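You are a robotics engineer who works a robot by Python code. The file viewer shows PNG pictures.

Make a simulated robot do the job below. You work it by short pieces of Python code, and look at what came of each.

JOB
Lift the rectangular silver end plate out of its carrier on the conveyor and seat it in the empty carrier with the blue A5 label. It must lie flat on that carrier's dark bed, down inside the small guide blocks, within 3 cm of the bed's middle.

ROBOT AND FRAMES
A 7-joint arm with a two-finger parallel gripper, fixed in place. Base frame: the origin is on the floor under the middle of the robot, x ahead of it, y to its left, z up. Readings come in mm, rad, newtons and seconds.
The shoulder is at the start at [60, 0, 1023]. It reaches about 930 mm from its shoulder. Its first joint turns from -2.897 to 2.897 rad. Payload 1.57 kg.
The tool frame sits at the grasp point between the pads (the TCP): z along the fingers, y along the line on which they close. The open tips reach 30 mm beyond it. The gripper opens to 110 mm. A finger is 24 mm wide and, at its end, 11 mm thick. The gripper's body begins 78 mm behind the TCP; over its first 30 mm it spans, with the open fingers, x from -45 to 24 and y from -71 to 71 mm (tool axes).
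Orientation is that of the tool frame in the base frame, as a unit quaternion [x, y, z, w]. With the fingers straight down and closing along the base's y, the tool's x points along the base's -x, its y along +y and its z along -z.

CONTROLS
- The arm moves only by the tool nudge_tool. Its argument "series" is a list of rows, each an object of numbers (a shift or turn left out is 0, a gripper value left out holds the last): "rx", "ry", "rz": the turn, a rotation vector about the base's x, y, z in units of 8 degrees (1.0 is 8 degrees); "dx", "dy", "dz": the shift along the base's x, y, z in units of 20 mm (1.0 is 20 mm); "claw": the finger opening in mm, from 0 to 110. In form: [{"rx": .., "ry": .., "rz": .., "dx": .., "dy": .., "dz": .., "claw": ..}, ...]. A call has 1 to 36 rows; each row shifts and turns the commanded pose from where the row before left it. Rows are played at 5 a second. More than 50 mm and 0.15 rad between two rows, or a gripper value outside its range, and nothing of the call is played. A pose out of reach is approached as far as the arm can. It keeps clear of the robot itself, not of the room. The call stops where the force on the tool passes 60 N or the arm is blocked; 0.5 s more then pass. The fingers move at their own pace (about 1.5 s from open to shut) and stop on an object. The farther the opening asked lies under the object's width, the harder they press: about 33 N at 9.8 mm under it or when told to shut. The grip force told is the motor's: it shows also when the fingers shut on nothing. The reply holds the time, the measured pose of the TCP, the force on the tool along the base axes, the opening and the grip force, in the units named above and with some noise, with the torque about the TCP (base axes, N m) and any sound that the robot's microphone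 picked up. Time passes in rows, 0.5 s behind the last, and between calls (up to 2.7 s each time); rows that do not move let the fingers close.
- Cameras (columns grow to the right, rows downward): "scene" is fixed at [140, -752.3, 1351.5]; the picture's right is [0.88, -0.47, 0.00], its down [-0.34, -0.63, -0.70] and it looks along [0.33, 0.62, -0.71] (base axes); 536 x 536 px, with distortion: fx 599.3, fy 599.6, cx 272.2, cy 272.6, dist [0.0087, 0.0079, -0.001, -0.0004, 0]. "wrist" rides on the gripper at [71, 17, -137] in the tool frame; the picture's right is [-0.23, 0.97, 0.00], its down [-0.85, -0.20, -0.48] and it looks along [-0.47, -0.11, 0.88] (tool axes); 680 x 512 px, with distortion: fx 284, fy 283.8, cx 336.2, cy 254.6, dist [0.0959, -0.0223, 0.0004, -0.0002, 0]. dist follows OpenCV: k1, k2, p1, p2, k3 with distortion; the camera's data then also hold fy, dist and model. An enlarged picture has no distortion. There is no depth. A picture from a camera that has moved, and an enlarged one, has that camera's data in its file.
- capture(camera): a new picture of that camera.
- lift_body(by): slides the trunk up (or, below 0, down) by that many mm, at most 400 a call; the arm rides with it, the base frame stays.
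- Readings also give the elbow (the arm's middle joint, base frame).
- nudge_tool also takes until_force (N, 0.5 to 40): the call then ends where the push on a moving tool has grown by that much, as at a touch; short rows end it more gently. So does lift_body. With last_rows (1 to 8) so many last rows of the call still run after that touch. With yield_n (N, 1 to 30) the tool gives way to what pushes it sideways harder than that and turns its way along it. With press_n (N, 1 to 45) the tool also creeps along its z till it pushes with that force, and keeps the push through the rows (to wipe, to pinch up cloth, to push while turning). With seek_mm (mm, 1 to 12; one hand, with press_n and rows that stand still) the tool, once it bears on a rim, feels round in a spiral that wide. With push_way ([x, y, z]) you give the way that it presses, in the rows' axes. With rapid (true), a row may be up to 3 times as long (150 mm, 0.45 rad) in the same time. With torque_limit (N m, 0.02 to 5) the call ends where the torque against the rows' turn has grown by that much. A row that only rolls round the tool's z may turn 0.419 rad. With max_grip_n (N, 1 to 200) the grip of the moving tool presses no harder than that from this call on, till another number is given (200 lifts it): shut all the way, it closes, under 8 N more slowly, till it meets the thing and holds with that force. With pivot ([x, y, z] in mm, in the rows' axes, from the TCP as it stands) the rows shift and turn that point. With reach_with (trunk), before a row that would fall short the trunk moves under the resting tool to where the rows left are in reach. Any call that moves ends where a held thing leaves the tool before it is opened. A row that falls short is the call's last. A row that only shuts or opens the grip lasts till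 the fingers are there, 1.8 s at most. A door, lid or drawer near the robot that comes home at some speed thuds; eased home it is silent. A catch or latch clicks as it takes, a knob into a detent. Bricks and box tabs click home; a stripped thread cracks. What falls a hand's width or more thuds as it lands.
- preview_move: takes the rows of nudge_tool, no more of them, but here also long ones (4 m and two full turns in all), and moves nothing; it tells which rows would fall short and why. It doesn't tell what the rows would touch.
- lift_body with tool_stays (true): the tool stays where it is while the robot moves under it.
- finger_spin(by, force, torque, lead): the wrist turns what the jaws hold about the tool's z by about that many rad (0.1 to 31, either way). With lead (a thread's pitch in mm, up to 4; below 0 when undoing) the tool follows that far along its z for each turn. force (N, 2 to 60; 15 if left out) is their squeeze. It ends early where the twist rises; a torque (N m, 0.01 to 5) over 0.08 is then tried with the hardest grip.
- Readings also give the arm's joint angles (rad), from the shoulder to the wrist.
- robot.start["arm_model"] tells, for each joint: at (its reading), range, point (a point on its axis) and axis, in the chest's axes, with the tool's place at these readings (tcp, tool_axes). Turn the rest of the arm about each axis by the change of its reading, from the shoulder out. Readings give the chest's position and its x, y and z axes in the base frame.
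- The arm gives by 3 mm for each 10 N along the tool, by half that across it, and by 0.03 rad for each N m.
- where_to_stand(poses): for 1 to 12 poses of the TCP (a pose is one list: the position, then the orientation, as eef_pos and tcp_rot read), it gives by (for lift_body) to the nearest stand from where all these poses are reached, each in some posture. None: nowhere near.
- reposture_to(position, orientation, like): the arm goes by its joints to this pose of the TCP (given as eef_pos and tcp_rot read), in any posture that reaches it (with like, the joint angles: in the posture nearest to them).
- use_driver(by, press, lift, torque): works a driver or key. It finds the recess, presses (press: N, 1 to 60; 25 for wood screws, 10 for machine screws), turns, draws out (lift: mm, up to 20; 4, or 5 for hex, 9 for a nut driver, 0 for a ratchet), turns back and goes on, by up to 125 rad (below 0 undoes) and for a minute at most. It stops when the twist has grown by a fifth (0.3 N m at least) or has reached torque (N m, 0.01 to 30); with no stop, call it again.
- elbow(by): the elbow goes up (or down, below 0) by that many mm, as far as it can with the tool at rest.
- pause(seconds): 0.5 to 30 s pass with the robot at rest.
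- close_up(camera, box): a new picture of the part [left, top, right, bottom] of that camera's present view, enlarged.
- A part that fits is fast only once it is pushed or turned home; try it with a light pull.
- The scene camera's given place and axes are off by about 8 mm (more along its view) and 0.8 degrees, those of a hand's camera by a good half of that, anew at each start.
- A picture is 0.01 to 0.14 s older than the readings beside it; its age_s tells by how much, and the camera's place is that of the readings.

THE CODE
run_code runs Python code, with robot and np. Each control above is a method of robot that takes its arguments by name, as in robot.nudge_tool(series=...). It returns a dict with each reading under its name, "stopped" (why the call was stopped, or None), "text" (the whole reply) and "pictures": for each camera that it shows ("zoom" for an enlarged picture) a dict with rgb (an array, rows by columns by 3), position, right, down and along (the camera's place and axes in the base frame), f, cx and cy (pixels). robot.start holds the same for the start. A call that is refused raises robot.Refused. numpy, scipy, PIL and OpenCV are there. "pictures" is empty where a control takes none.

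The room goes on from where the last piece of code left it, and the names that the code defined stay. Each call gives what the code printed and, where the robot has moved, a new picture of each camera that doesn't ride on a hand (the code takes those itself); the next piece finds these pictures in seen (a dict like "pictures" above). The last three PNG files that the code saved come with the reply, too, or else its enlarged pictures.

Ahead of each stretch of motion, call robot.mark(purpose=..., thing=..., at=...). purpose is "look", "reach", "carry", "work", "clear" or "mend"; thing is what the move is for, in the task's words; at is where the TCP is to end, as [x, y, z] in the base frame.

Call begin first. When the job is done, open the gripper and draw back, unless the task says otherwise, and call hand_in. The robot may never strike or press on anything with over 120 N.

Request:
begin()

```text
The code runs in /workdir/runs/start0.
clock: 0.0
eef_pos: [555.5, 4.8, 925.4]
tcp_rot: [0.0, 1.0, 0.001, 0.0]
contact_force: [-0.1, -0.2, -0.1]
wrist_torque: [-0.01, 0.0, -0.01]
opening: 110.0
finger_force: 0.0
joint angles: [-0.009, 0.079, 0.599, 1.29, 0.0, 1.176, 0.009]
elbow: [202.0, 3.6, 1279.7]
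trunk travel left (down, up): [-430.0, 160.0]
chest position: [0.2, 1.3, 1023.3]
chest axes: [[1.0, -0.0004, 0.0], [0.0004, 1.0, -0.0001], [0.0, 0.0001, 1.0]]
at 0 s; pictures: scene
```

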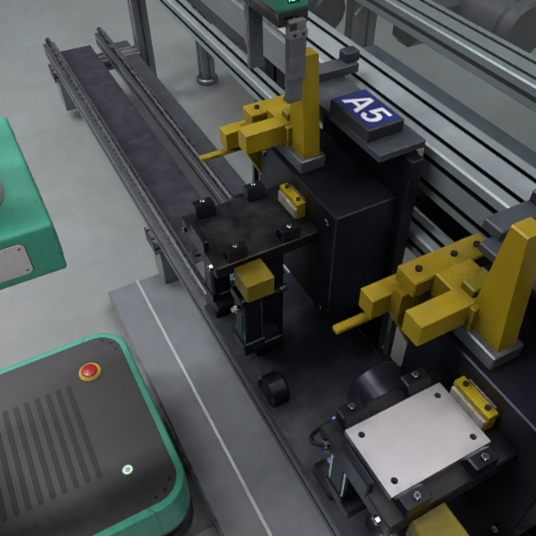

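```python
from PIL import Image
import json
print({k:v for k,v in robot.start.items() if k not in('pictures','text')})
p=robot.start['pictures']['scene']; print({k:v for k,v in p.items() if k!='rgb'})
w=robot.capture(camera='wrist'); print(w['text'])
W0=w['pictures']['wrist']; print({k:v for k,v in W0.items() if k!='rgb'})
Image.fromarray(W0['rgb']).save('w0.png')
a=robot.close_up(camera='scene',box=[320,340,530,536]); Z1=a['pictures']['zoom']; Image.fromarray(Z1['rgb']).save('z1.png')
a=robot.close_up(camera='scene',box=[170,150,340,320]); Z2=a['pictures']['zoom']; Image.fromarray(Z2['rgb']).save('z2.png')
print({k:v for k,v in Z1.items() if k!='rgb'},Z1['rgb'].shape)
```

```text
{'stopped': None, 'clock': 0.0, 'eef_pos': [555.5, 4.8, 925.4], 'tcp_rot': [0.0, 1.0, 0.001, 0.0], 'contact_force': [-0.1, -0.2, -0.1], 'wrist_torque': [-0.01, 0.0, -0.01], 'opening': 110.0, 'finger_force': 0.0, 'joint angles': [-0.009, 0.079, 0.599, 1.29, 0.0, 1.176, 0.009], 'elbow': [202.0, 3.6, 1279.7], 'trunk travel left (down, up)': [-430.0, 160.0], 'chest position': [0.2, 1.3, 1023.3], 'chest axes': [[1.0, -0.0004, 0.0], [0.0004, 1.0, -0.0001], [0.0, 0.0001, 1.0]], 'arm_model': {'at': [-0.00873, 0.07784, 0.59882, 1.28927, 0.0, 1.17548, 0.00908], 'range': [[-2.86234, 2.86234], [-1.46608, 2.05949], [-0.45379, 1.65806], [0.03491, 2.56563], [-1.46608, 1.46608], [-2.00713, 2.00713], [-3.00197, 3.00197]], 'point': [[60.0, -0.1, -164.0], [60.0, -0.1, 0.1], [72.1, 0.0, 156.0], [199.0, 1.0, 254.7], [483.6, 3.5, 176.2], [554.9, 4.2, 146.4], [554.9, 4.2, 76.4]], 'axis': [[0.0, 0.0001, -1.0], [-0.0087, 1.0, 0.0001], [-0.0087, 1.0, 0.0001], [-0.0087, 1.0, 0.0001], [-0.385, -0.0032, -0.9229], [-0.0087, 1.0, 0.0001], [0.0, 0.0001, -1.0]], 'slides': [False, False, False, False, False, False, False], 'tcp':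 [554.9, 4.2, -96.6], 'tool_axes': [[-1.0, 0.0004, 0.0], [0.0004, 1.0, 0.0001], [0.0, 0.0001, -1.0]]}}
{'position': array([ 140. , -752.3, 1351.5]), 'right': array([ 0.881 , -0.4731,  0.    ]), 'down': array([-0.3371, -0.6276, -0.7018]), 'along': array([ 0.332 ,  0.6183, -0.7124]), 'f': 599.3, 'cx': 272.2, 'cy': 272.6, 'fy': 599.6, 'dist': array([ 0.0087,  0.0079, -0.001 , -0.0004,  0.    ]), 'model': 'radial', 'age_s': 0.117}
taken
{'position': array([ 483.6,   21.9, 1063. ]), 'right': array([2.294e-01, 9.734e-01, 5.000e-04]), 'down': array([ 0.8545, -0.2016,  0.4787]), 'along': array([ 0.4661, -0.1094, -0.878 ]), 'f': 284.0, 'cx': 336.2, 'cy': 254.6, 'fy': 283.8, 'dist': array([ 0.0959, -0.0223,  0.0004, -0.0002,  0.    ]), 'model': 'radial', 'age_s': 0.095}
{'position': array([ 140. , -752.3, 1351.5]), 'right': array([ 0.881 , -0.4731,  0.    ]), 'down': array([-0.3371, -0.6276, -0.7018]), 'along': array([ 0.332 ,  0.6183, -0.7124]), 'f': 1532.1, 'cx': -122.1, 'cy': -154.4, 'age_s': 0.117} (536, 536, 3)
at 0 s; pictures: w0.png, z1.png, z2.png
```

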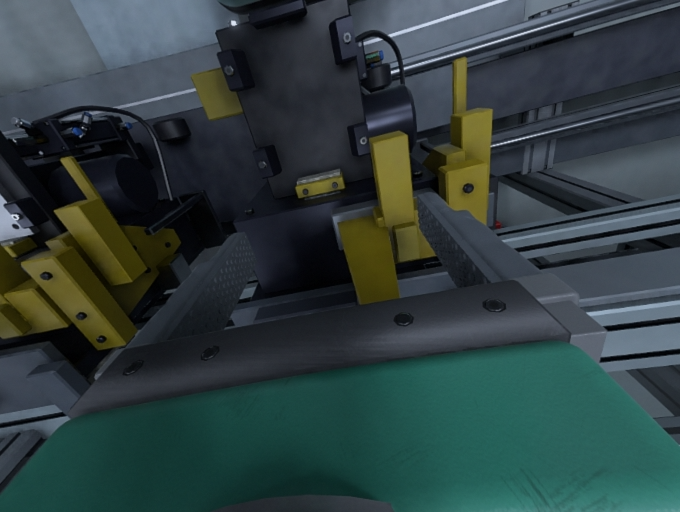

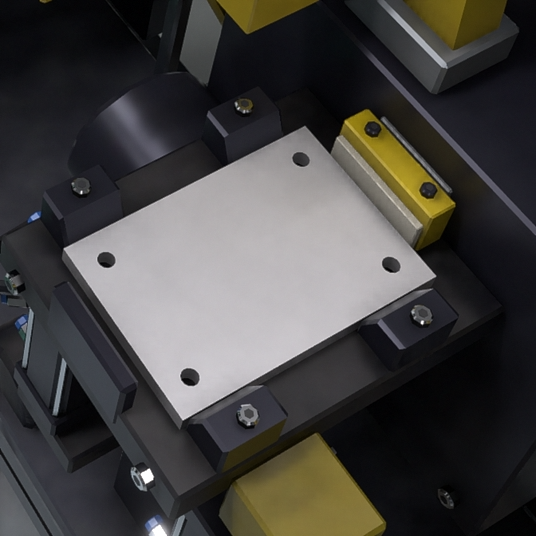

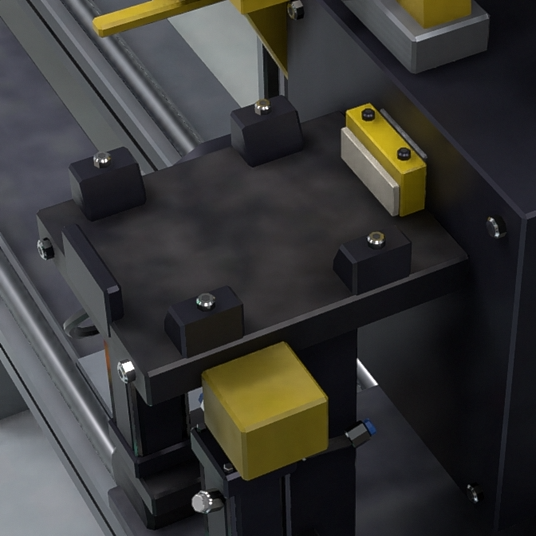

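```python
def zoom(cam,box,name):
    a=robot.close_up(camera=cam,box=box); Z=a['pictures']['zoom']; Image.fromarray(Z['rgb']).save(name); 
    print(name,{k:v for k,v in Z.items() if k!='rgb'},Z['rgb'].shape); return Z
ZW1=zoom('wrist',[170,0,450,210],'zw1.png')
ZW2=zoom('wrist',[0,90,240,370],'zw2.png')
ZS3=zoom('scene',[180,0,440,260],'zs3.png')
```

```text
zw1.png {'position': array([ 483.6,   21.9, 1063. ]), 'right': array([2.294e-01, 9.734e-01, 5.000e-04]), 'down': array([ 0.8545, -0.2016,  0.4787]), 'along': array([ 0.4661, -0.1094, -0.878 ]), 'f': 706.9, 'cx': 401.2, 'cy': 608.5, 'age_s': 0.095} (513, 680, 3)
zw2.png {'position': array([ 483.6,   21.9, 1063. ]), 'right': array([2.294e-01, 9.734e-01, 5.000e-04]), 'down': array([ 0.8545, -0.2016,  0.4787]), 'along': array([ 0.4661, -0.1094, -0.878 ]), 'f': 536.3, 'cx': 611.8, 'cy': 300.2, 'age_s': 0.095} (513, 680, 3)
zs3.png {'position': array([ 140. , -752.3, 1351.5]), 'right': array([ 0.881 , -0.4731,  0.    ]), 'down': array([-0.3371, -0.6276, -0.7018]), 'along': array([ 0.332 ,  0.6183, -0.7124]), 'f': 1236.1, 'cx': 190.0, 'cy': 560.9, 'age_s': 0.117} (536, 536, 3)
at 0 s; pictures: zw1.png, zw2.png, zs3.png
```

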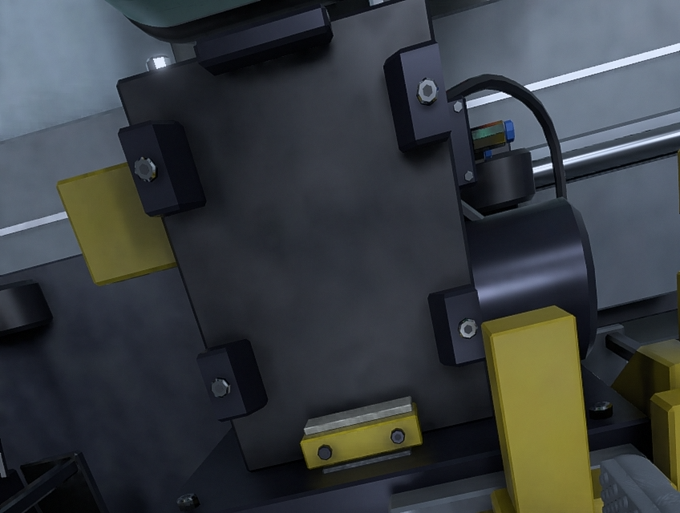

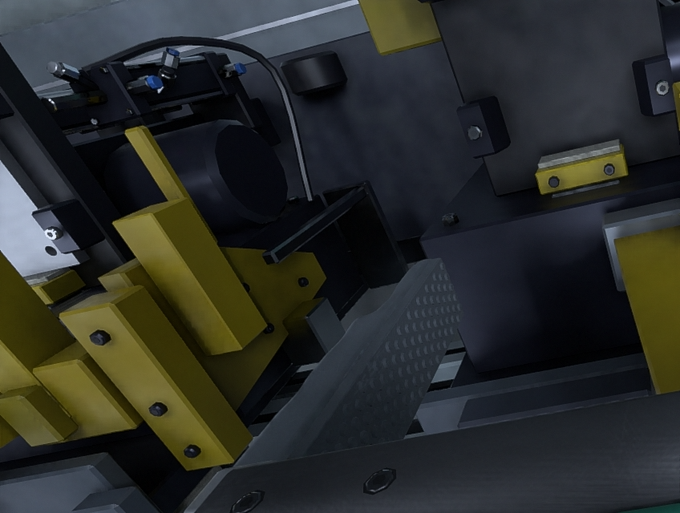

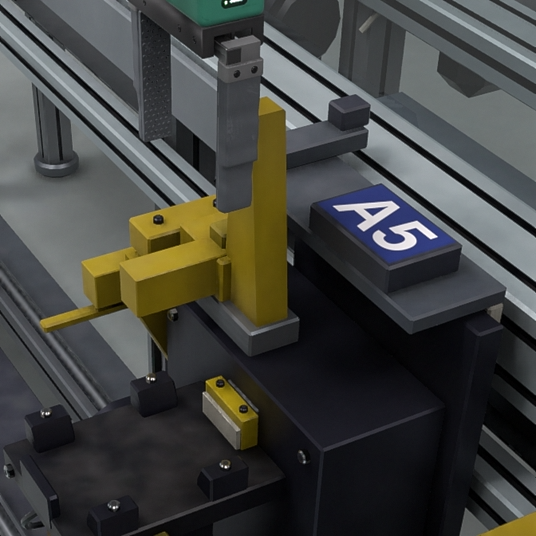

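```python
import cv2
def ray(P,uv):
    u,v=uv
    if 'dist' in P:
        K=np.array([[P['f'],0,P['cx']],[0,P.get('fy',P['f']),P['cy']],[0,0,1]])
        x,y=cv2.undistortPoints(np.array([[[u,v]]],float),K,np.array(P['dist']))[0,0]
    else: x=(u-P['cx'])/P['f']; y=(v-P['cy'])/P['f']
    d=np.array(P['along'])+x*np.array(P['right'])+y*np.array(P['down'])
    return np.array(P['position'],float),d/np.linalg.norm(d)
def tri(*obs):
    A=np.zeros((3,3));b=np.zeros(3);rs=[ray(*o) for o in obs]
    for o,d in rs:
        M=np.eye(3)-np.outer(d,d);A+=M;b+=M@o
    X=np.linalg.solve(A,b)
    return X.round(1),[round(float(np.linalg.norm(np.cross(X-o,d))),1) for o,d in rs]
def onz(P,uv,z):
    o,d=ray(P,uv); return (o+d*(z-o[2])/d[2]).round(1)
def proj(P,X):
    X=np.array(X,float)-P['position']; c=np.array([X@P['right'],X@P['down'],X@P['along']])
    if 'dist' in P:
        K=np.array([[P['f'],0,P['cx']],[0,P.get('fy',P['f']),P['cy']],[0,0,1]])
        return cv2.projectPoints(c[None],np.zeros(3),np.zeros(3),K,np.array(P['dist']))[0][0,0]
    return np.array([P['cx']+P['f']*c[0]/c[2],P['cy']+P['f']*c[1]/c[2]])
for n,a,b in [('-x+y',(101,159),(427,90)),('+x+y',(262,106),(467,328)),('-x-y',(205,300),(146,168)),('+x-y',(376,238),(220,387)),('yb+',(368,114),(398,437)),('yb-',(404,153),(325,452)),('bedcorner -x-y',(147,376),(118,82)),('bed +x-y',(467,255),(248,470))]:
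    print(n,tri((Z2,a),(ZW1,b)))
print('yellow arm tip top',tri((ZS3,(135,287)),(ZW1,(484,323))),tri((ZS3,(120,264)),(ZW1,(573,316))))
print('rod tip',tri((ZS3,(42,322)),(W0,(460,59))))
S0=robot.start['pictures']['scene']
print('src rod tip',tri((S0,(335,328)),(ZW2,(135,130))))
print('src bolt +x+y',tri((Z1,(244,104)),(ZW2,(51,233))))
print('src hole +x+y',tri((Z1,(301,159)),(ZW2,(51,251))))
print('finger tips',proj(ZS3,[555.5,4.8-60,895.4]),proj(ZS3,[555.5,4.8+60,895.4]))
```

```text
-x+y (array([432.1,  46.9, 679.2]), [4.4, 4.4])
+x+y (array([532.8,  45. , 682.9]), [3.9, 3.9])
-x-y (array([432. , -86. , 679.7]), [3.2, 3.2])
+x-y (array([533. , -86.7, 682.2]), [2.4, 2.4])
yb+ (array([576.4,  -1.2, 692.9]), [3.2, 3.2])
yb- (array([576.2, -41.2, 692.4]), [2.4, 2.4])
bedcorner -x-y (array([392.8, -94. , 648.9]), [3.1, 3.1])
bed +x-y (array([586.3, -95.4, 654.6]), [2.0, 2.0])
yellow arm tip top (array([519.9,  45.7, 780.2]), [2.9, 2.9]) (array([523.4,  78.2, 783.2]), [4.2, 4.2])
rod tip (array([479. , 158.5, 689.3]), [5.2, 5.2])
src rod tip (array([ 479.3, -313.3,  683.1]), [1.1, 1.1])
src bolt +x+y (array([ 532.7, -429. ,  679.2]), [0.3, 0.3])
src hole +x+y (array([ 548.4, -462.2,  660.4]), [0.3, 0.3])
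finger tips [240.13810993 204.85601514] [163.80602212 135.98173931]
at 0 s; pictures: none, as the robot has not moved
```

```python
for z in (655,660,665):
    C=[onz(Z1,uv,z) for uv in [(63,249),(305,126),(436,276),(183,421)]]
    print(z,C,[np.linalg.norm(C[i]-C[(i+1)%4]).round(1) for i in range(4)],np.mean(C,0))
for z in (675,680):
    C=[onz(Z1,uv,z) for uv in [(80,186),(244,104),(421,315),(247,414)]]
    print(z,C,[np.linalg.norm(C[i]-C[(i+1)%4]).round(1) for i in range(4)],np.mean(C,0))
Z4=zoom('scene',[380,430,480,530],'z4.png')
Z5=zoom('scene',[420,365,520,465],'z5.png')
Z6=zoom('scene',[310,190,536,416],'z6.png')
```

```text
655 [array([ 411.5, -445. ,  655. ]), array([ 567.3, -444.5,  655. ]), array([ 567.5, -545.8,  655. ]), array([ 411.8, -546.5,  655. ])] [np.float64(155.8), np.float64(101.3), np.float64(155.7), np.float64(101.5)] [ 489.525 -495.45   655.   ]
660 [array([ 409.5, -447.2,  660. ]), array([ 564.3, -446.7,  660. ]), array([ 564.4, -547.3,  660. ]), array([ 409.8, -548. ,  660. ])] [np.float64(154.8), np.float64(100.6), np.float64(154.6), np.float64(100.8)] [ 487.  -497.3  660. ]
665 [array([ 407.6, -449.4,  665. ]), array([ 561.2, -448.9,  665. ]), array([ 561.3, -548.8,  665. ]), array([ 407.9, -549.4,  665. ])] [np.float64(153.6), np.float64(99.9), np.float64(153.4), np.float64(100.0)] [ 484.5   -499.125  665.   ]
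675 [array([ 430.8, -427.8,  675. ]), array([ 535.5, -427.1,  675. ]), array([ 534.6, -563.9,  675. ]), array([ 431.5, -563.5,  675. ])] [np.float64(104.7), np.float64(136.8), np.float64(103.1), np.float64(135.7)] [ 483.1   -495.575  675.   ]
680 [array([ 428.7, -430.2,  680. ]), array([ 532.6, -429.5,  680. ]), array([ 531.7, -565.3,  680. ]), array([ 429.4, -564.9,  680. ])] [np.float64(103.9), np.float64(135.8), np.float64(102.3), np.float64(134.7)] [ 480.6   -497.475  680.   ]
z4.png {'position': array([ 140. , -752.3, 1351.5]), 'right': array([ 0.881 , -0.4731,  0.    ]), 'down': array([-0.3371, -0.6276, -0.7018]), 'along': array([ 0.332 ,  0.6183, -0.7124]), 'f': 3215.3, 'cx': -578.1, 'cy': -843.7, 'age_s': 0.117} (536, 536, 3)
z5.png {'position': array([ 140. , -752.3, 1351.5]), 'right': array([ 0.881 , -0.4731,  0.    ]), 'down': array([-0.3371, -0.6276, -0.7018]), 'along': array([ 0.332 ,  0.6183, -0.7124]), 'f': 3215.3, 'cx': -792.3, 'cy': -495.4, 'age_s': 0.117} (536, 536, 3)
z6.png {'position': array([ 140. , -752.3, 1351.5]), 'right': array([ 0.881 , -0.4731,  0.    ]), 'down': array([-0.3371, -0.6276, -0.7018]), 'along': array([ 0.332 ,  0.6183, -0.7124]), 'f': 1422.6, 'cx': -89.7, 'cy': 195.6, 'age_s': 0.117} (536, 536, 3)
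at 0 s; pictures: z4.png, z5.png, z6.png
```

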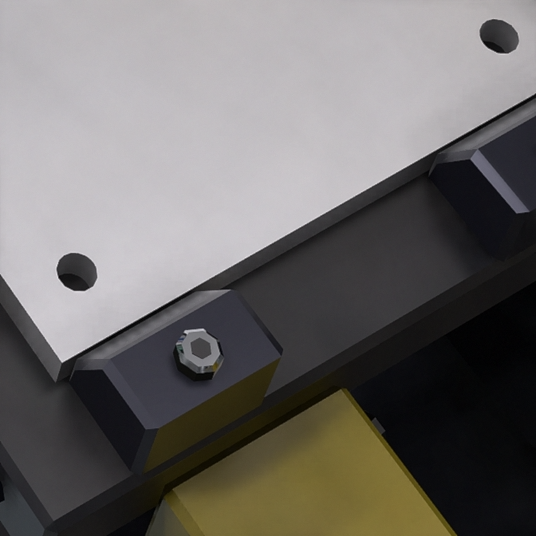

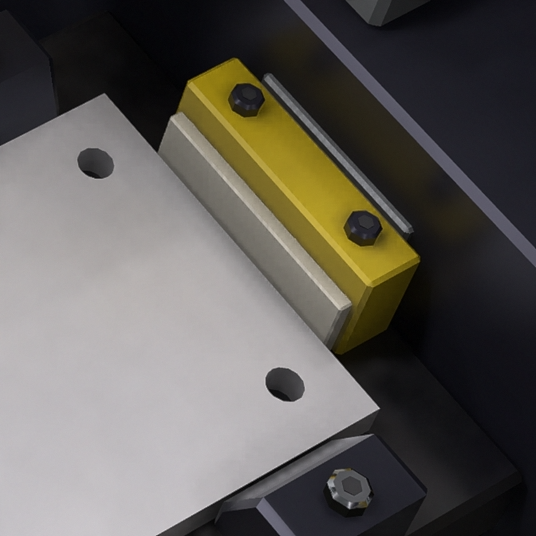

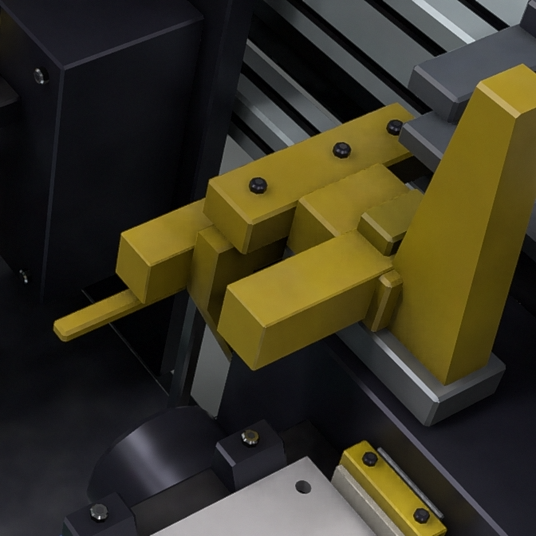

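```python
def shifted(P,d):
    Q=dict(P);Q['position']=np.array(P['position'])+np.array(d);return Q
D=[0,476,0]
for n,a,b in [('-x+y',(101,159),(80,186)),('+x+y',(262,106),(244,104)),('-x-y',(205,300),(247,414)),('+x-y',(376,238),(421,315)),('yb+',(368,114),(373,129)),('yb-',(404,153),(428,190))]:
    print(n,tri((Z2,a),(shifted(Z1,D),b)))
for n,a,b in [('arm top -y',(135,287),(265,327)),('arm top +y',(120,264),(226,287)),('arm bot -y',(138,318),(254,370)),('post top',(272,110),(520,117)),('post base',(255,327),(447,383)),('ped top',(251,337),(433,400)),('rod',(42,322),(56,327)),('blk2',(97,279),(150,263))]:
    print(n,tri((ZS3,a),(shifted(Z6,D),b)))
print(robot.where_to_stand(poses=[[475,-497,682,0,1,0,0],[475,-20,682,0,1,0,0],[475,-497,850,0,1,0,0],[475,-20,850,0,1,0,0]]))
print(robot.preview_move(series=[dict(dx=-4,dy=-25,dz=-4),dict(dz=-8.2),dict(dz=7),dict(dy=24),dict(dz=-7)])['text'])
Z7=zoom('scene',[230,0,340,110],'z7.png')
ZW3=zoom('wrist',[130,150,560,400],'zw3.png')
```

```text
-x+y (array([426.6,  43.7, 684.2]), [0.3, 0.3])
+x+y (array([528.7,  43.9, 685. ]), [0.8, 0.8])
-x-y (array([426.7, -90.5, 685.6]), [0.2, 0.2])
+x-y (array([527.7, -91.2, 686.9]), [0.0, 0.0])
yb+ (array([571.4,  -4.4, 695.7]), [0.2, 0.2])
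yb- (array([571.6, -44.6, 695.6]), [0.0, 0.0])
arm top -y (array([519.8,  48.1, 780.2]), [2.3, 2.3])
arm top +y (array([518.8,  77.9, 784.2]), [0.0, 0.0])
arm bot -y (array([518.7,  45.2, 750.1]), [0.5, 0.5])
post top (array([619.9,  17.5, 916.3]), [6.4, 6.4])
post base (array([603. ,  -8.8, 747.5]), [1.8, 1.8])
ped top (array([598.1,  -8.9, 737.7]), [0.2, 0.2])
rod (array([473.1, 158.8, 691.2]), [0.7, 0.7])
blk2 (array([528.4, 149.8, 726.7]), [0.7, 0.7])
{'stopped': None, 'text': 'by: None', 'by': None, 'pictures': {}}
every row is in reach
z7.png {'position': array([ 140. , -752.3, 1351.5]), 'right': array([ 0.881 , -0.4731,  0.    ]), 'down': array([-0.3371, -0.6276, -0.7018]), 'along': array([ 0.332 ,  0.6183, -0.7124]), 'f': 2924.3, 'cx': 205.4, 'cy': 1326.2, 'age_s': 0.117} (536, 536, 3)
zw3.png {'position': array([ 483.6,   21.9, 1063. ]), 'right': array([2.294e-01, 9.734e-01, 5.000e-04]), 'down': array([ 0.8545, -0.2016,  0.4787]), 'along': array([ 0.4661, -0.1094, -0.878 ]), 'f': 469.2, 'cx': 326.8, 'cy': 224.5, 'age_s': 0.095} (513, 680, 3)
at 0 s; pictures: scene, z7.png, zw3.png
```

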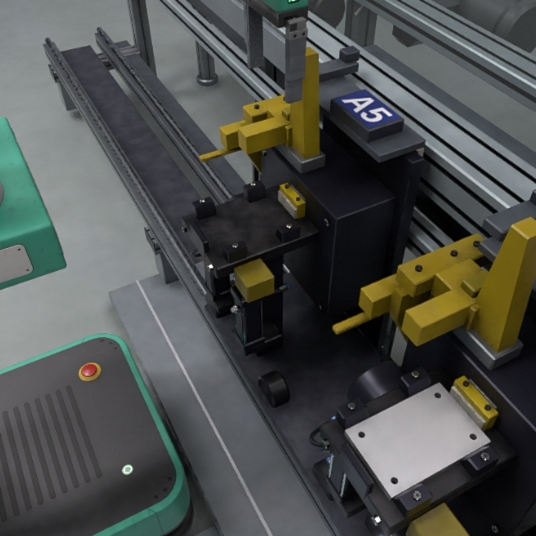

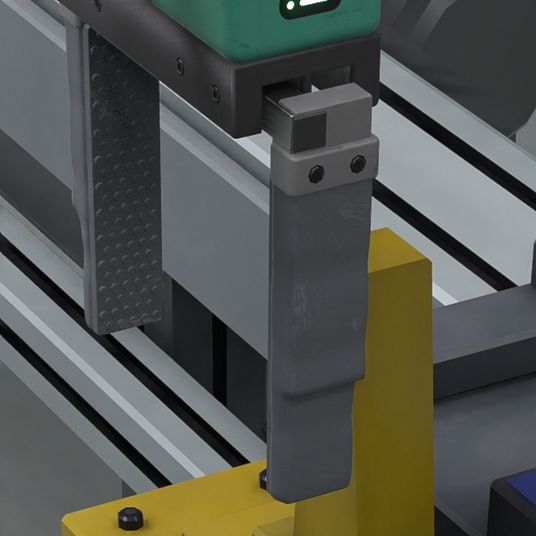

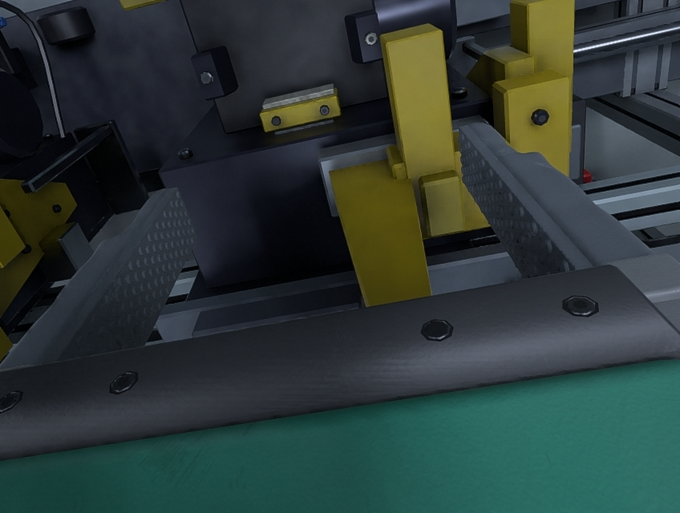

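```python
for P in [[475,-497,682],[475,-20,682],[475,-497,850],[475,-20,850],[555,5,925]]:
    print(P,robot.where_to_stand(poses=[P+[0,1,0,0]])['text'])
print(robot.preview_move(series=[dict(dx=-4,dy=-25,dz=-4),dict(dz=-8.2),dict(dz=7),dict(dy=24),dict(dz=-7)]))
print(robot.preview_move(series=[dict(dx=-4,dy=-25,dz=-4),dict(dz=-10.2),dict(dz=9),dict(dy=24),dict(dz=-9)]))
print(robot.preview_move(series=[dict(dx=-4,dy=-25,dz=-4),dict(dz=-8.2),dict(dz=3),dict(dx=-3,dz=2),dict(dy=24),dict(dx=3,dz=-2),dict(dz=-3.5)]))
```

```text
[475, -497, 682] by: -100.0
[475, -20, 682] by: 0.0
[475, -497, 850] by: 0.0
[475, -20, 850] by: 0.0
[555, 5, 925] by: 0.0
{'stopped': None, 'text': 'every row is in reach', 'every row is in reach': '', 'pictures': {}}
{'stopped': None, 'text': 'every row is in reach', 'every row is in reach': '', 'pictures': {}}
{'stopped': None, 'text': 'every row is in reach', 'every row is in reach': '', 'pictures': {}}
at 0 s; pictures: scene
```

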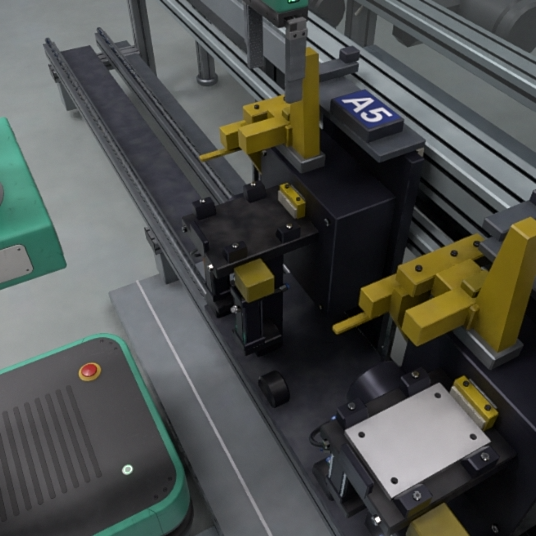

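```python
from scipy.spatial.transform import Rotation as R
from scipy.special import comb
def bez(ctrl,n=400):
    ctrl=np.array(ctrl,float);k=len(ctrl)-1;t=np.linspace(0,1,n)[:,None]
    return sum(comb(k,i)*t**i*(1-t)**(k-i)*ctrl[i] for i in range(k+1))
def rows_along(pts,n,rot=(0,0,0),claw=None):
    pts=np.array(pts,float);s=np.r_[0,np.cumsum(np.linalg.norm(np.diff(pts,axis=0),axis=1))]
    t=np.linspace(0,1,n+1);e=(1-np.cos(np.pi*t))/2
    Q=np.stack([np.interp(e*s[-1],s,pts[:,i]) for i in range(3)],1)
    out=[]
    for d,de in zip(np.diff(Q,axis=0),np.diff(e)):
        r=dict(dx=d[0]/20,dy=d[1]/20,dz=d[2]/20,rx=rot[0]*de/8,ry=rot[1]*de/8,rz=rot[2]*de/8)
        r={k:float(v) for k,v in r.items()}
        if claw is not None:r['claw']=claw
        out.append(r)
    return out
def wrist(name):
    P=robot.capture(camera='wrist')['pictures']['wrist'];Image.fromarray(P['rgb']).save(name);return P
p0=np.array(robot.start['eef_pos']);tg=[478,-495,810]
robot.mark(purpose='reach',thing='silver end plate',at=tg)
r=robot.nudge_tool(series=rows_along(bez([p0,[490,-170,925],[478,-440,900],tg]),22));print(r['text'])
R1=r
W1=wrist('w1.png')
ZW4=zoom('wrist',[170,20,490,300],'zw4.png')
```

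```text
clock: 4.8
eef_pos: [479.3, -494.5, 812.4]
tcp_rot: [0.0, 1.0, 0.001, 0.0]
contact_force: [0.3, 0.0, -0.7]
wrist_torque: [0.02, -0.04, 0.01]
opening: 110.0
finger_force: 0.1
joint angles: [0.869, 0.918, 0.328, 0.632, 0.0, 1.262, -0.867]
elbow: [244.8, -217.1, 1132.1]
joints allow a turn about the tool's z of: [3.84, -2.094]
trunk travel left (down, up): [-430.0, 160.0]
chest position: [0.2, 1.2, 1023.3]
chest axes: [[1.0, 0.0, 0.0], [0.0, 1.0, 0.0], [0.0, 0.0, 1.0]]
zw4.png {'position': array([ 406.7, -476.8,  949.3]), 'right': array([ 2.261e-01,  9.741e-01, -6.000e-04]), 'down': array([ 0.8553, -0.1982,  0.4787]), 'along': array([ 0.4661, -0.1087, -0.878 ]), 'f': 542.0, 'cx': 350.7, 'cy': 426.7, 'age_s': 0.112} (513, 680, 3)
at 5 s; pictures: scene, w1.png, zw4.png
```

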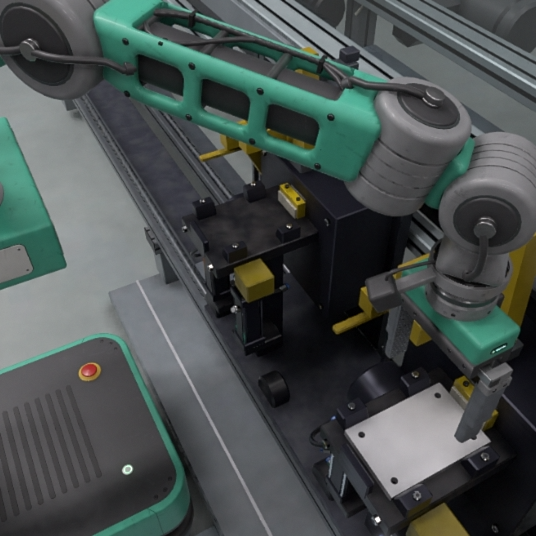

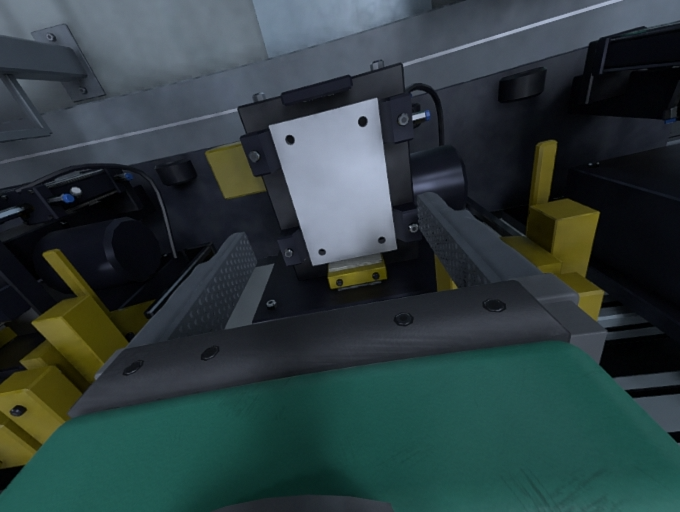

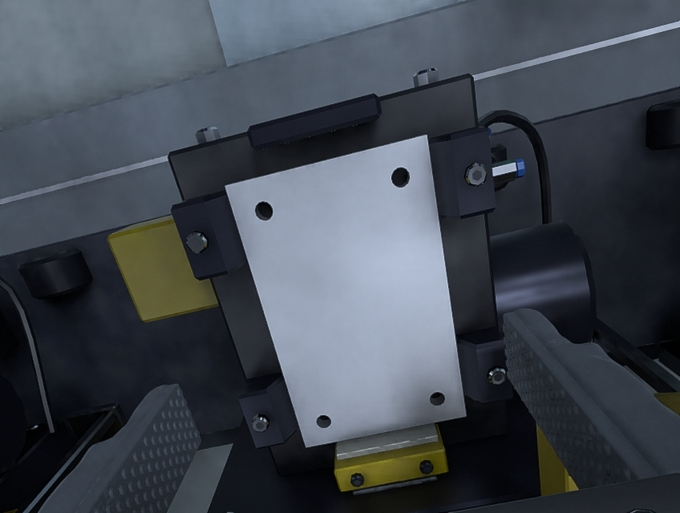

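```python
src={'c-x+y':((63,249),(428,135)),'c+x+y':((305,126),(466,416)),'c+x-y':((436,276),(305,446)),'c-x-y':((183,421),(225,185)),
'h-x+y':((106,260),(400.5,177)),'h+x+y':((301,159),(437,399)),'h+x-y':((391,265),(323.5,421.5)),'h-x-y':((190,377),(264,210)),
'b-x+y':((80,186),(476,174)),'b+x+y':((244,104),(498,376)),'b+x-y':((421,315),(260,424)),'b-x-y':((247,414),(196,242)),'yb+':((373,129),(426,468)),'yb-':((428,190),(357,481))}
for n,(a,b) in src.items(): print(n,tri((Z1,a),(ZW4,b)),onz(ZW4,b,660 if n[0] in 'ch' else 682))
# finger tips in wrist picture
T=np.array(R1['eef_pos'])
for s in(-1,1):
    print([proj(ZW4,T+[dx,s*55,-30]).round(1) for dx in(-12,12)])
ZW5=zoom('wrist',[200,180,300,280],'zw5.png')
ZW6=zoom('wrist',[380,160,480,260],'zw6.png')
Z8=zoom('scene',[350,260,536,446],'z8.png')
```

```text
c-x+y (array([ 416.8, -439.5,  642. ]), [0.4, 0.4]) [ 416.4 -441.9  660. ]
c+x+y (array([ 572.6, -442.1,  649.7]), [1.7, 1.7]) [ 568.8 -443.4  660. ]
c+x-y (array([ 570.4, -544.9,  652.1]), [1.0, 1.0]) [ 567.2 -543.3  660. ]
c-x-y (array([ 415.2, -544.6,  647.5]), [0.5, 0.5]) [ 415.2 -542.1  660. ]
h-x+y (array([ 432. , -456.4,  644.4]), [0.6, 0.6]) [ 431.1 -457.8  660. ]
h+x+y (array([ 557.1, -457.7,  649.6]), [1.7, 1.7]) [ 553.6 -458.7  660. ]
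h+x-y (array([ 556.1, -529.1,  650.7]), [1.5, 1.5]) [ 553.1 -527.8  660. ]
h-x-y (array([ 431. , -528.7,  647.9]), [0.6, 0.6]) [ 430.5 -526.9  660. ]
b-x+y (array([ 437.6, -421.5,  660.5]), [0.7, 0.7]) [ 435.7 -426.1  682. ]
b+x+y (array([ 542.6, -422.8,  665.8]), [1.5, 1.5]) [ 536.3 -426.2  682. ]
b+x-y (array([ 539.7, -562.4,  669.5]), [1.6, 1.6]) [ 535.4 -559.   682. ]
b-x-y (array([ 435.4, -562.2,  668.7]), [1.2, 1.2]) [ 435.  -558.8  682. ]
yb+ (array([ 584.5, -473.2,  679.7]), [2.0, 2.0]) [ 585.4 -473.1  682. ]
yb- (array([ 584.2, -514.7,  680. ]), [2.0, 2.0]) [ 585.2 -514.6  682. ]
[array([181.5, 386.2]), array([206.5, 445.9])]
[array([509.9, 314.1]), array([516.2, 382.2])]
zw5.png {'position': array([ 406.7, -476.8,  949.3]), 'right': array([ 2.261e-01,  9.741e-01, -6.000e-04]), 'down': array([ 0.8553, -0.1982,  0.4787]), 'along': array([ 0.4661, -0.1087, -0.878 ]), 'f': 1465.9, 'cx': 777.0, 'cy': 382.2, 'age_s': 0.112} (513, 680, 3)
zw6.png {'position': array([ 406.7, -476.8,  949.3]), 'right': array([ 2.261e-01,  9.741e-01, -6.000e-04]), 'down': array([ 0.8553, -0.1982,  0.4787]), 'along': array([ 0.4661, -0.1087, -0.878 ]), 'f': 1472.7, 'cx': -137.1, 'cy': 485.0, 'age_s': 0.112} (513, 680, 3)
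z8.png {'position': array([ 140. , -752.3, 1351.5]), 'right': array([ 0.881 , -0.4731,  0.    ]), 'down': array([-0.3371, -0.6276, -0.7018]), 'along': array([ 0.332 ,  0.6183, -0.7124]), 'f': 1728.1, 'cx': -224.2, 'cy': 36.1, 'age_s': 0.101} (536, 536, 3)
at 5 s; pictures: zw5.png, zw6.png, z8.png
```

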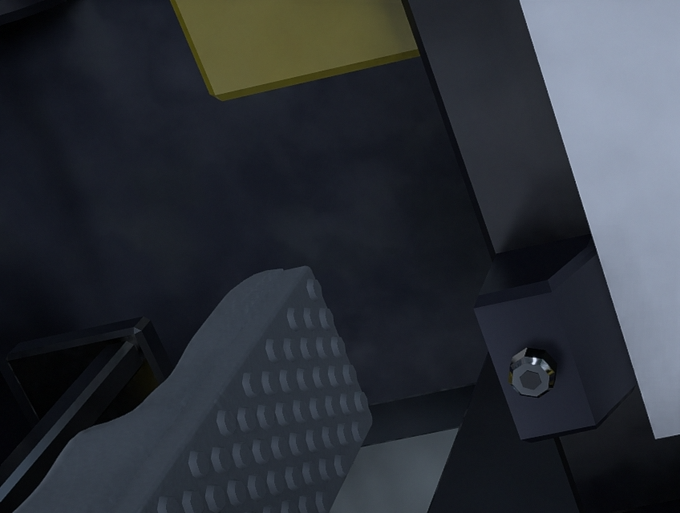

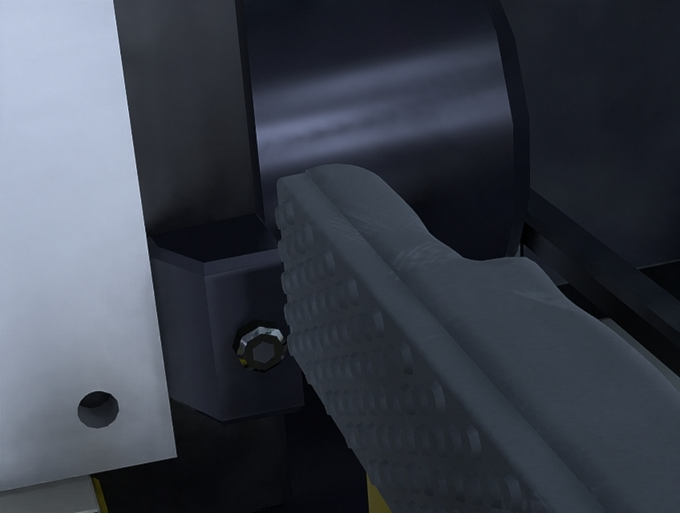

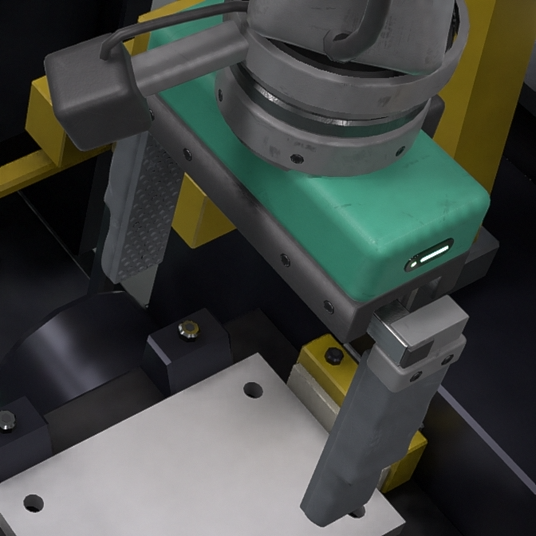

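```python
S1=seen['scene']
p0=np.array([478,-495,810.]);tg=[481,-493,735]
robot.mark(purpose='reach',thing='silver end plate',at=tg)
r=robot.nudge_tool(series=rows_along([p0,tg],7));print(r['text'])
R2=r
W2=wrist('w2.png')
ZW7=zoom('wrist',[170,20,490,340],'zw7.png')
Z9=zoom('scene',[330,300,536,506],'z9.png')
```

```text
clock: 6.5
eef_pos: [481.1, -491.2, 735.8]
tcp_rot: [0.0, 1.0, 0.001, 0.0]
contact_force: [-0.2, -1.3, -0.7]
wrist_torque: [0.03, -0.01, 0.01]
opening: 110.0
finger_force: 0.2
joint angles: [0.864, 1.03, 0.353, 0.609, 0.0, 1.15, -0.862]
elbow: [252.6, -223.9, 1095.3]
joints allow a turn about the tool's z of: [3.84, -2.094]
trunk travel left (down, up): [-430.0, 160.0]
chest position: [0.2, 1.2, 1023.3]
chest axes: [[1.0, 0.0, 0.0], [0.0, 1.0, 0.0], [0.0, 0.0, 1.0]]
zw7.png {'position': array([ 409.9, -475.1,  874. ]), 'right': array([ 0.2276,  0.9738, -0.0013]), 'down': array([ 0.8552, -0.1992,  0.4785]), 'along': array([ 0.4656, -0.1101, -0.8781]), 'f': 472.8, 'cx': 349.4, 'cy': 372.1, 'age_s': 0.106} (513, 680, 3)
z9.png {'position': array([ 140. , -752.3, 1351.5]), 'right': array([ 0.881 , -0.4731,  0.    ]), 'down': array([-0.3371, -0.6276, -0.7018]), 'along': array([ 0.332 ,  0.6183, -0.7124]), 'f': 1560.5, 'cx': -150.4, 'cy': -71.4, 'age_s': 0.095} (536, 536, 3)
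at 7 s; pictures: scene, w2.png, zw7.png, z9.png
```

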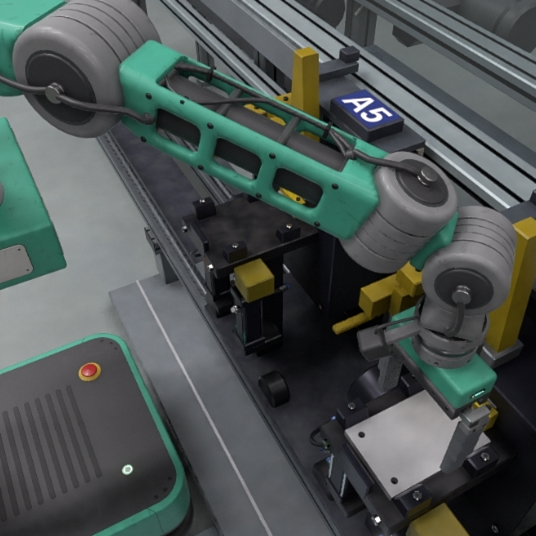

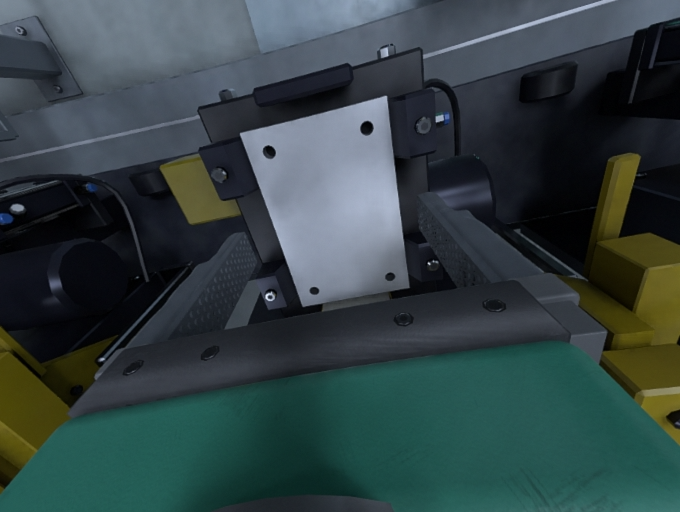

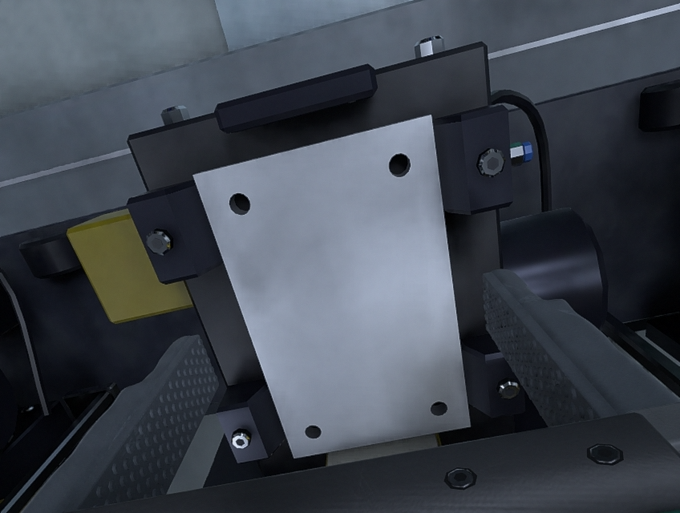

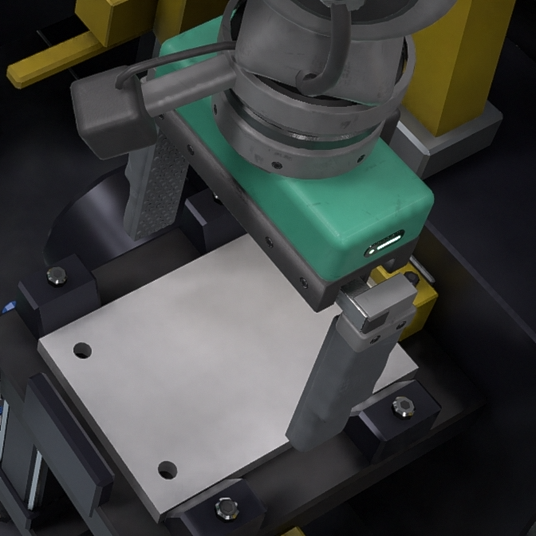

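```python
from scipy.optimize import least_squares
obs=[]  # (name, pic, uv, cam, poseidx)
poses={0:np.array(robot.start['eef_pos']),1:np.array(R1['eef_pos']),2:np.array(R2['eef_pos'])}
for n,(a,b) in src.items(): obs+=[('s'+n,Z1,a,'s',0),('s'+n,ZW4,b,'w',1)]
for n,b in {'c-x+y':(431,115),'c+x+y':(470.5,427),'c+x-y':(293,458),'c-x-y':(193,175),'h-x+y':(399.5,165),'h+x+y':(439,408.5),'h+x-y':(313,432),'h-x-y':(239.5,203.5),'b-x+y':(491,162),'b+x+y':(509,390),'b+x-y':(240,440),'b-x-y':(158,242)}.items(): obs.append(('s'+n,ZW7,b,'w',2))
obs+=[('sb+x+y',ZW2,(51,233),'w',0),('sh+x+y',ZW2,(51,251),'w',0)]
for n,a,b in [('b-x+y',(101,159),(427,90)),('b+x+y',(262,106),(467,328)),('b-x-y',(205,300),(146,168)),('b+x-y',(376,238),(220,387)),('yb+',(368,114),(398,437)),('yb-',(404,153),(325,452)),('bed-x-y',(147,376),(118,82)),('bed+x-y',(467,255),(248,470))]:
    obs+=[('d'+n,Z2,a,'s',0),('d'+n,ZW1,b,'w',0)]
obs+=[('sbed-x-y',Z1,(178,497),'s',0),('sbed-x-y',ZW4,(168,153),'w',1),('sbed-x-y',ZW7,(128,136),'w',2),('sbed-x+y',ZW4,(472,75),'w',1),('sbed-x+y',ZW7,(486,44),'w',2),('sbed-x+y',Z1,(1,238),'s',0)]
for i,uv in enumerate([(133,367),(209,353),(403,319),(494,305)]): obs.append((f'Ts{i}',W0,uv,'w',0))
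for P,k,L in[(Z7,0,[(216,93),(180,66)]),(Z8,1,[(329,306),(285,260),(187,155),(152,116)]),(Z9,2,[(304,283),(269,242),(190,149),(162,114)])]:
    for i,uv in enumerate(L): obs.append((f'Ts{i}',P,uv,'s',k))
obs+=[('Tf+a',Z7,(97,334),'s',0),('Tf+b',Z7,(162,319),'s',0),('Tf+a',Z8,(117,285),'s',1),('Tf+b',Z8,(165,265),'s',1),('Tf+a',Z9,(135,241),'s',2),('Tf+b',Z9,(176,224),'s',2),
('Tf+a',ZW6,(279,180),'w',1),('Tf+b',ZW6,(292,355),'w',1),('Tf-a',ZW5,(308,267),'w',1),('Tf-b',ZW5,(372,418),'w',1)]
def corr(P,d):
    Q=dict(P);Rm=R.from_rotvec(d[3:]).as_matrix()
    Q['position']=np.array(P['position'])+d[:3]
    for k in('right','down','along'):Q[k]=Rm@np.array(P[k])
    return Q
def BA(extra=None):
    names=sorted({o[0] for o in obs});ix={n:i for i,n in enumerate(names)};K=len(poses)
    rays=[ray(o[1],o[2]) for o in obs]
    X0=[]
    for n in names:
        if n[0]=='T': X0.append({'Tf+a':[-11,55,-30],'Tf+b':[11,55,-30],'Tf-a':[-11,-55,-30],'Tf-b':[11,-55,-30]}.get(n,[-24,0,90]))
        else:
            oo=[(o[1],o[2]) for o in obs if o[0]==n]
            X0.append(tri(*oo)[0] if len(oo)>1 else onz(*oo[0],655))
    x0=np.r_[np.zeros(12+6*K),np.array(X0,float).ravel()]
    def f(x):
        ds,dw=x[:6],x[6:12];dp=x[12:12+6*K].reshape(K,6);X=x[12+6*K:].reshape(-1,3);res=[]
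        Rs=R.from_rotvec(ds[3:]/1000).as_matrix();Rw=R.from_rotvec(dw[3:]/1000).as_matrix();Rp=R.from_rotvec(dp[:,3:]/1000).as_matrix()
        for (n,P,uv,c,k),(o,d) in zip(obs,rays):
            p=X[ix[n]]
            if n[0]=='T': p=poses[k]+dp[k,:3]+Rp[k]@p
            if c=='s': o=o+ds[:3];d=Rs@d
            else: o=poses[k]+dp[k,:3]+Rp[k]@(np.array([-71,17,137])+dw[:3]);d=Rp[k]@Rw@d
            v=p-o;v/=np.linalg.norm(v)
            sg=max(1.2/P['f'],0.001) if n[:2]!='Tf' else 0.004 if c=='w' else 0.0015
            res+=list(np.cross(v,d)/sg)
        res+=list(ds/[6,6,6,9,9,9])+list(dw/[3,3,3,5,5,5])+list((dp/[.6,.6,.6,1.5,1.5,1.5]).ravel())
        g=lambda n:X[ix[n]]
        for grp in([n for n in names if n[:2] in('sc','sh')],[n for n in names if n[1:3] in('b-','b+')],[n for n in names if n[1:4]=='bed'],[n for n in names if n[1:3]=='yb']):
            z=np.array([g(n)[2] for n in grp]);res+=list((z-z.mean())/.4)
        for n,v in {'Tf+a':[-11,55,-30],'Tf+b':[11,55,-30],'Tf-a':[-11,-55,-30],'Tf-b':[11,-55,-30]}.items(): res+=list((g(n)-v)/.8)
        res+=list((g('Ts0')-g('Ts3')*[1,-1,1])/.3)+list((g('Ts1')-g('Ts2')*[1,-1,1])/.3)
        if extra: res+=extra(g)
        return np.array(res)
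    s=least_squares(f,x0);cov=np.linalg.pinv(s.jac.T@s.jac);sd=np.sqrt(np.diag(cov))
    print('cost',2*s.cost,len(s.fun),len(x0));print('ds',s.x[:6].round(1),'dw',s.x[6:12].round(1));print(s.x[12:12+6*K].reshape(K,6).round(1))
    X=s.x[12+6*K:].reshape(-1,3);S=sd[12+6*K:].reshape(-1,3)
    for n in names:print(n,X[ix[n]].round(1),S[ix[n]].round(1))
    sc=np.array([1,1,1,.001,.001,.001])
    return s.x[:6]*sc,s.x[6:12]*sc,{n:X[ix[n]] for n in names}
ds,dw,PT=BA()
```

```text
cost 38.233030897584214 336 126
ds [12.9 13.5 -6.8 -0.3  3.4 -2.5] dw [-1.7  2.6  3.2 -1.3 -0.   7.8]
[[ 0.1  0.   0.4 -0.6 -0.3  0.7]
 [-0.3 -0.  -0.4 -0.1 -0.2 -0.3]
 [ 0.  -0.1 -0.   0.6  0.5  0.2]]
Tf+a [-11.4  55.4 -30.1] [0.6 0.6 0.7]
Tf+b [ 11.4  54.8 -30.1] [0.6 0.6 0.7]
Tf-a [-11.2 -55.2 -30. ] [0.6 0.6 0.8]
Tf-b [ 11.1 -55.1 -29.9] [0.7 0.6 0.8]
Ts0 [-23.2 -45.7  86.4] [0.8 0.3 1.1]
Ts1 [-23.6 -25.   86.8] [0.8 0.3 1.1]
Ts2 [-23.6  25.   86.8] [0.9 0.3 1.1]
Ts3 [-23.1  45.7  86.5] [0.8 0.3 1.1]
db+x+y [535.6  46.  685.2] [1.3 1.1 1.4]
db+x-y [535.8 -85.5 685.3] [1.2 1.  1.3]
db-x+y [435.5  46.2 685.2] [1.3 1.1 1.3]
db-x-y [435.6 -85.3 685.2] [1.2 1.  1.3]
dbed+x-y [589.1 -93.7 656.4] [1.3 1.1 1.5]
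dbed-x-y [396.9 -93.3 656.2] [1.2 1.1 1.5]
dyb+ [5.796e+02 3.000e-01 6.937e+02] [1.3 1.  1.6]
dyb- [579.1 -39.7 693.7] [1.2 1.  1.5]
sb+x+y [ 535.5 -423.9  685.3] [1.1 0.8 1.3]
sb+x-y [ 535.4 -556.6  685.2] [1.1 0.8 1.3]
sb-x+y [ 434.8 -424.4  685.2] [0.9 0.7 1.4]
sb-x-y [ 435.1 -556.6  685.3] [0.9 0.8 1.3]
sbed-x+y [ 396.3 -416.   656.2] [0.9 0.8 1.5]
sbed-x-y [ 396.  -564.   656.4] [0.9 0.8 1.5]
sc+x+y [ 566.1 -441.2  667.1] [1.3 0.8 1.5]
sc+x-y [ 565.5 -539.8  667.2] [1.3 0.8 1.5]
sc-x+y [ 415.4 -441.1  667.1] [0.9 0.7 1.5]
sc-x-y [ 415.3 -539.6  667.1] [0.9 0.7 1.5]
sh+x+y [ 551.  -456.2  667.1] [1.2 0.8 1.5]
sh+x-y [ 551.  -524.6  667.1] [1.2 0.8 1.5]
sh-x+y [ 430.3 -456.3  667.1] [0.9 0.7 1.5]
sh-x-y [ 430.3 -524.5  667.2] [0.9 0.7 1.5]
syb+ [ 579.  -470.5  693.7] [1.4 0.8 1.6]
syb- [ 579.  -510.5  693.7] [1.4 0.8 1.6]
at 7 s; pictures: none, as the robot has not moved
```

```python
def onax(P,uv,ax,val):
    o,d=ray(P,uv); return (o+d*(val-o[ax])/d[ax]).round(1)
cs=lambda P:corr(P,ds)
print('bulge',onax(cs(Z8),(444,104),0,poses[1][0]+45)-poses[1])
D=[0.4,470.7,0]
for n,a,b in [('arm top -y',(135,287),(265,327)),('arm top +y',(120,264),(226,287)),('arm bot -y',(138,318),(254,370)),('post base',(255,327),(447,383)),('ped top',(251,337),(433,400)),('rod',(42,322),(56,327)),('blk2',(97,279),(150,263))]:
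    print(n,tri((cs(ZS3),a),(shifted(cs(Z6),D),b)))
print('plate corner top/bottom',onax(cs(Z4),(61,363),0,415.3),onax(cs(Z4),(57,382),0,415.3))
print('block top corners',[onz(cs(Z4),uv,679) for uv in[(105,362),(230,292),(281,349),(152,429)]])
print('stop pad',[onz(cs(Z5),uv,687) for uv in[(171,120),(340,310)]])
cw=lambda P:corr(P,dw)
print('stop pad tri',tri((cs(Z5),(171,120)),(cw(ZW4),(437,436))),tri((cs(Z5),(340,310)),(cw(ZW4),(336,455))))
print('near stop tri',tri((cs(Z1),(66,283)),(cw(ZW7),(375,86))),tri((cs(Z1),(136,383)),(cw(ZW7),(220,126))))
Z10=zoom('scene',[380,260,520,400],'z10.png')
ZW8=zoom('wrist',[190,40,450,220],'zw8.png')
```

```text
bulge [ 45.  -13.5 113.3]
arm top -y (array([528.5,  52. , 777.8]), [2.0, 2.0])
arm top +y (array([527.6,  81.6, 781.7]), [0.2, 0.2])
arm bot -y (array([527.2,  49.1, 748.1]), [0.2, 0.2])
post base (array([610.5,  -4.6, 745.2]), [1.5, 1.5])
ped top (array([605.7,  -4.7, 735.5]), [0.1, 0.1])
rod (array([482.2, 161.6, 689.9]), [1.0, 1.0])
blk2 (array([537.1, 152.7, 724.7]), [0.4, 0.4])
plate corner top/bottom [ 415.3 -539.3  666.4] [ 415.3 -539.8  657.9]
block top corners [array([ 418.8, -547.2,  679. ]), array([ 451.7, -547.5,  679. ]), array([ 453.3, -562.7,  679. ]), array([ 418.7, -563.5,  679. ])]
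stop pad [array([ 563.2, -463.8,  687. ]), array([ 563.4, -522.5,  687. ])]
stop pad tri (array([ 569. , -459.7,  677.1]), [0.4, 0.4]) (array([ 567.6, -520. ,  679.3]), [0.5, 0.5])
near stop tri (array([ 401.5, -462.2,  679.6]), [0.2, 0.2]) (array([ 401.2, -519.9,  682.3]), [0.1, 0.1])
z10.png {'position': array([ 140. , -752.3, 1351.5]), 'right': array([ 0.881 , -0.4731,  0.    ]), 'down': array([-0.3371, -0.6276, -0.7018]), 'along': array([ 0.332 ,  0.6183, -0.7124]), 'f': 2295.9, 'cx': -412.6, 'cy': 48.0, 'age_s': 0.095} (536, 536, 3)
zw8.png {'position': array([ 409.9, -475.1,  874. ]), 'right': array([ 0.2276,  0.9738, -0.0013]), 'down': array([ 0.8552, -0.1992,  0.4785]), 'along': array([ 0.4656, -0.1101, -0.8781]), 'f': 757.7, 'cx': 380.8, 'cy': 576.2, 'age_s': 0.106} (513, 680, 3)
at 7 s; pictures: z10.png, zw8.png
```

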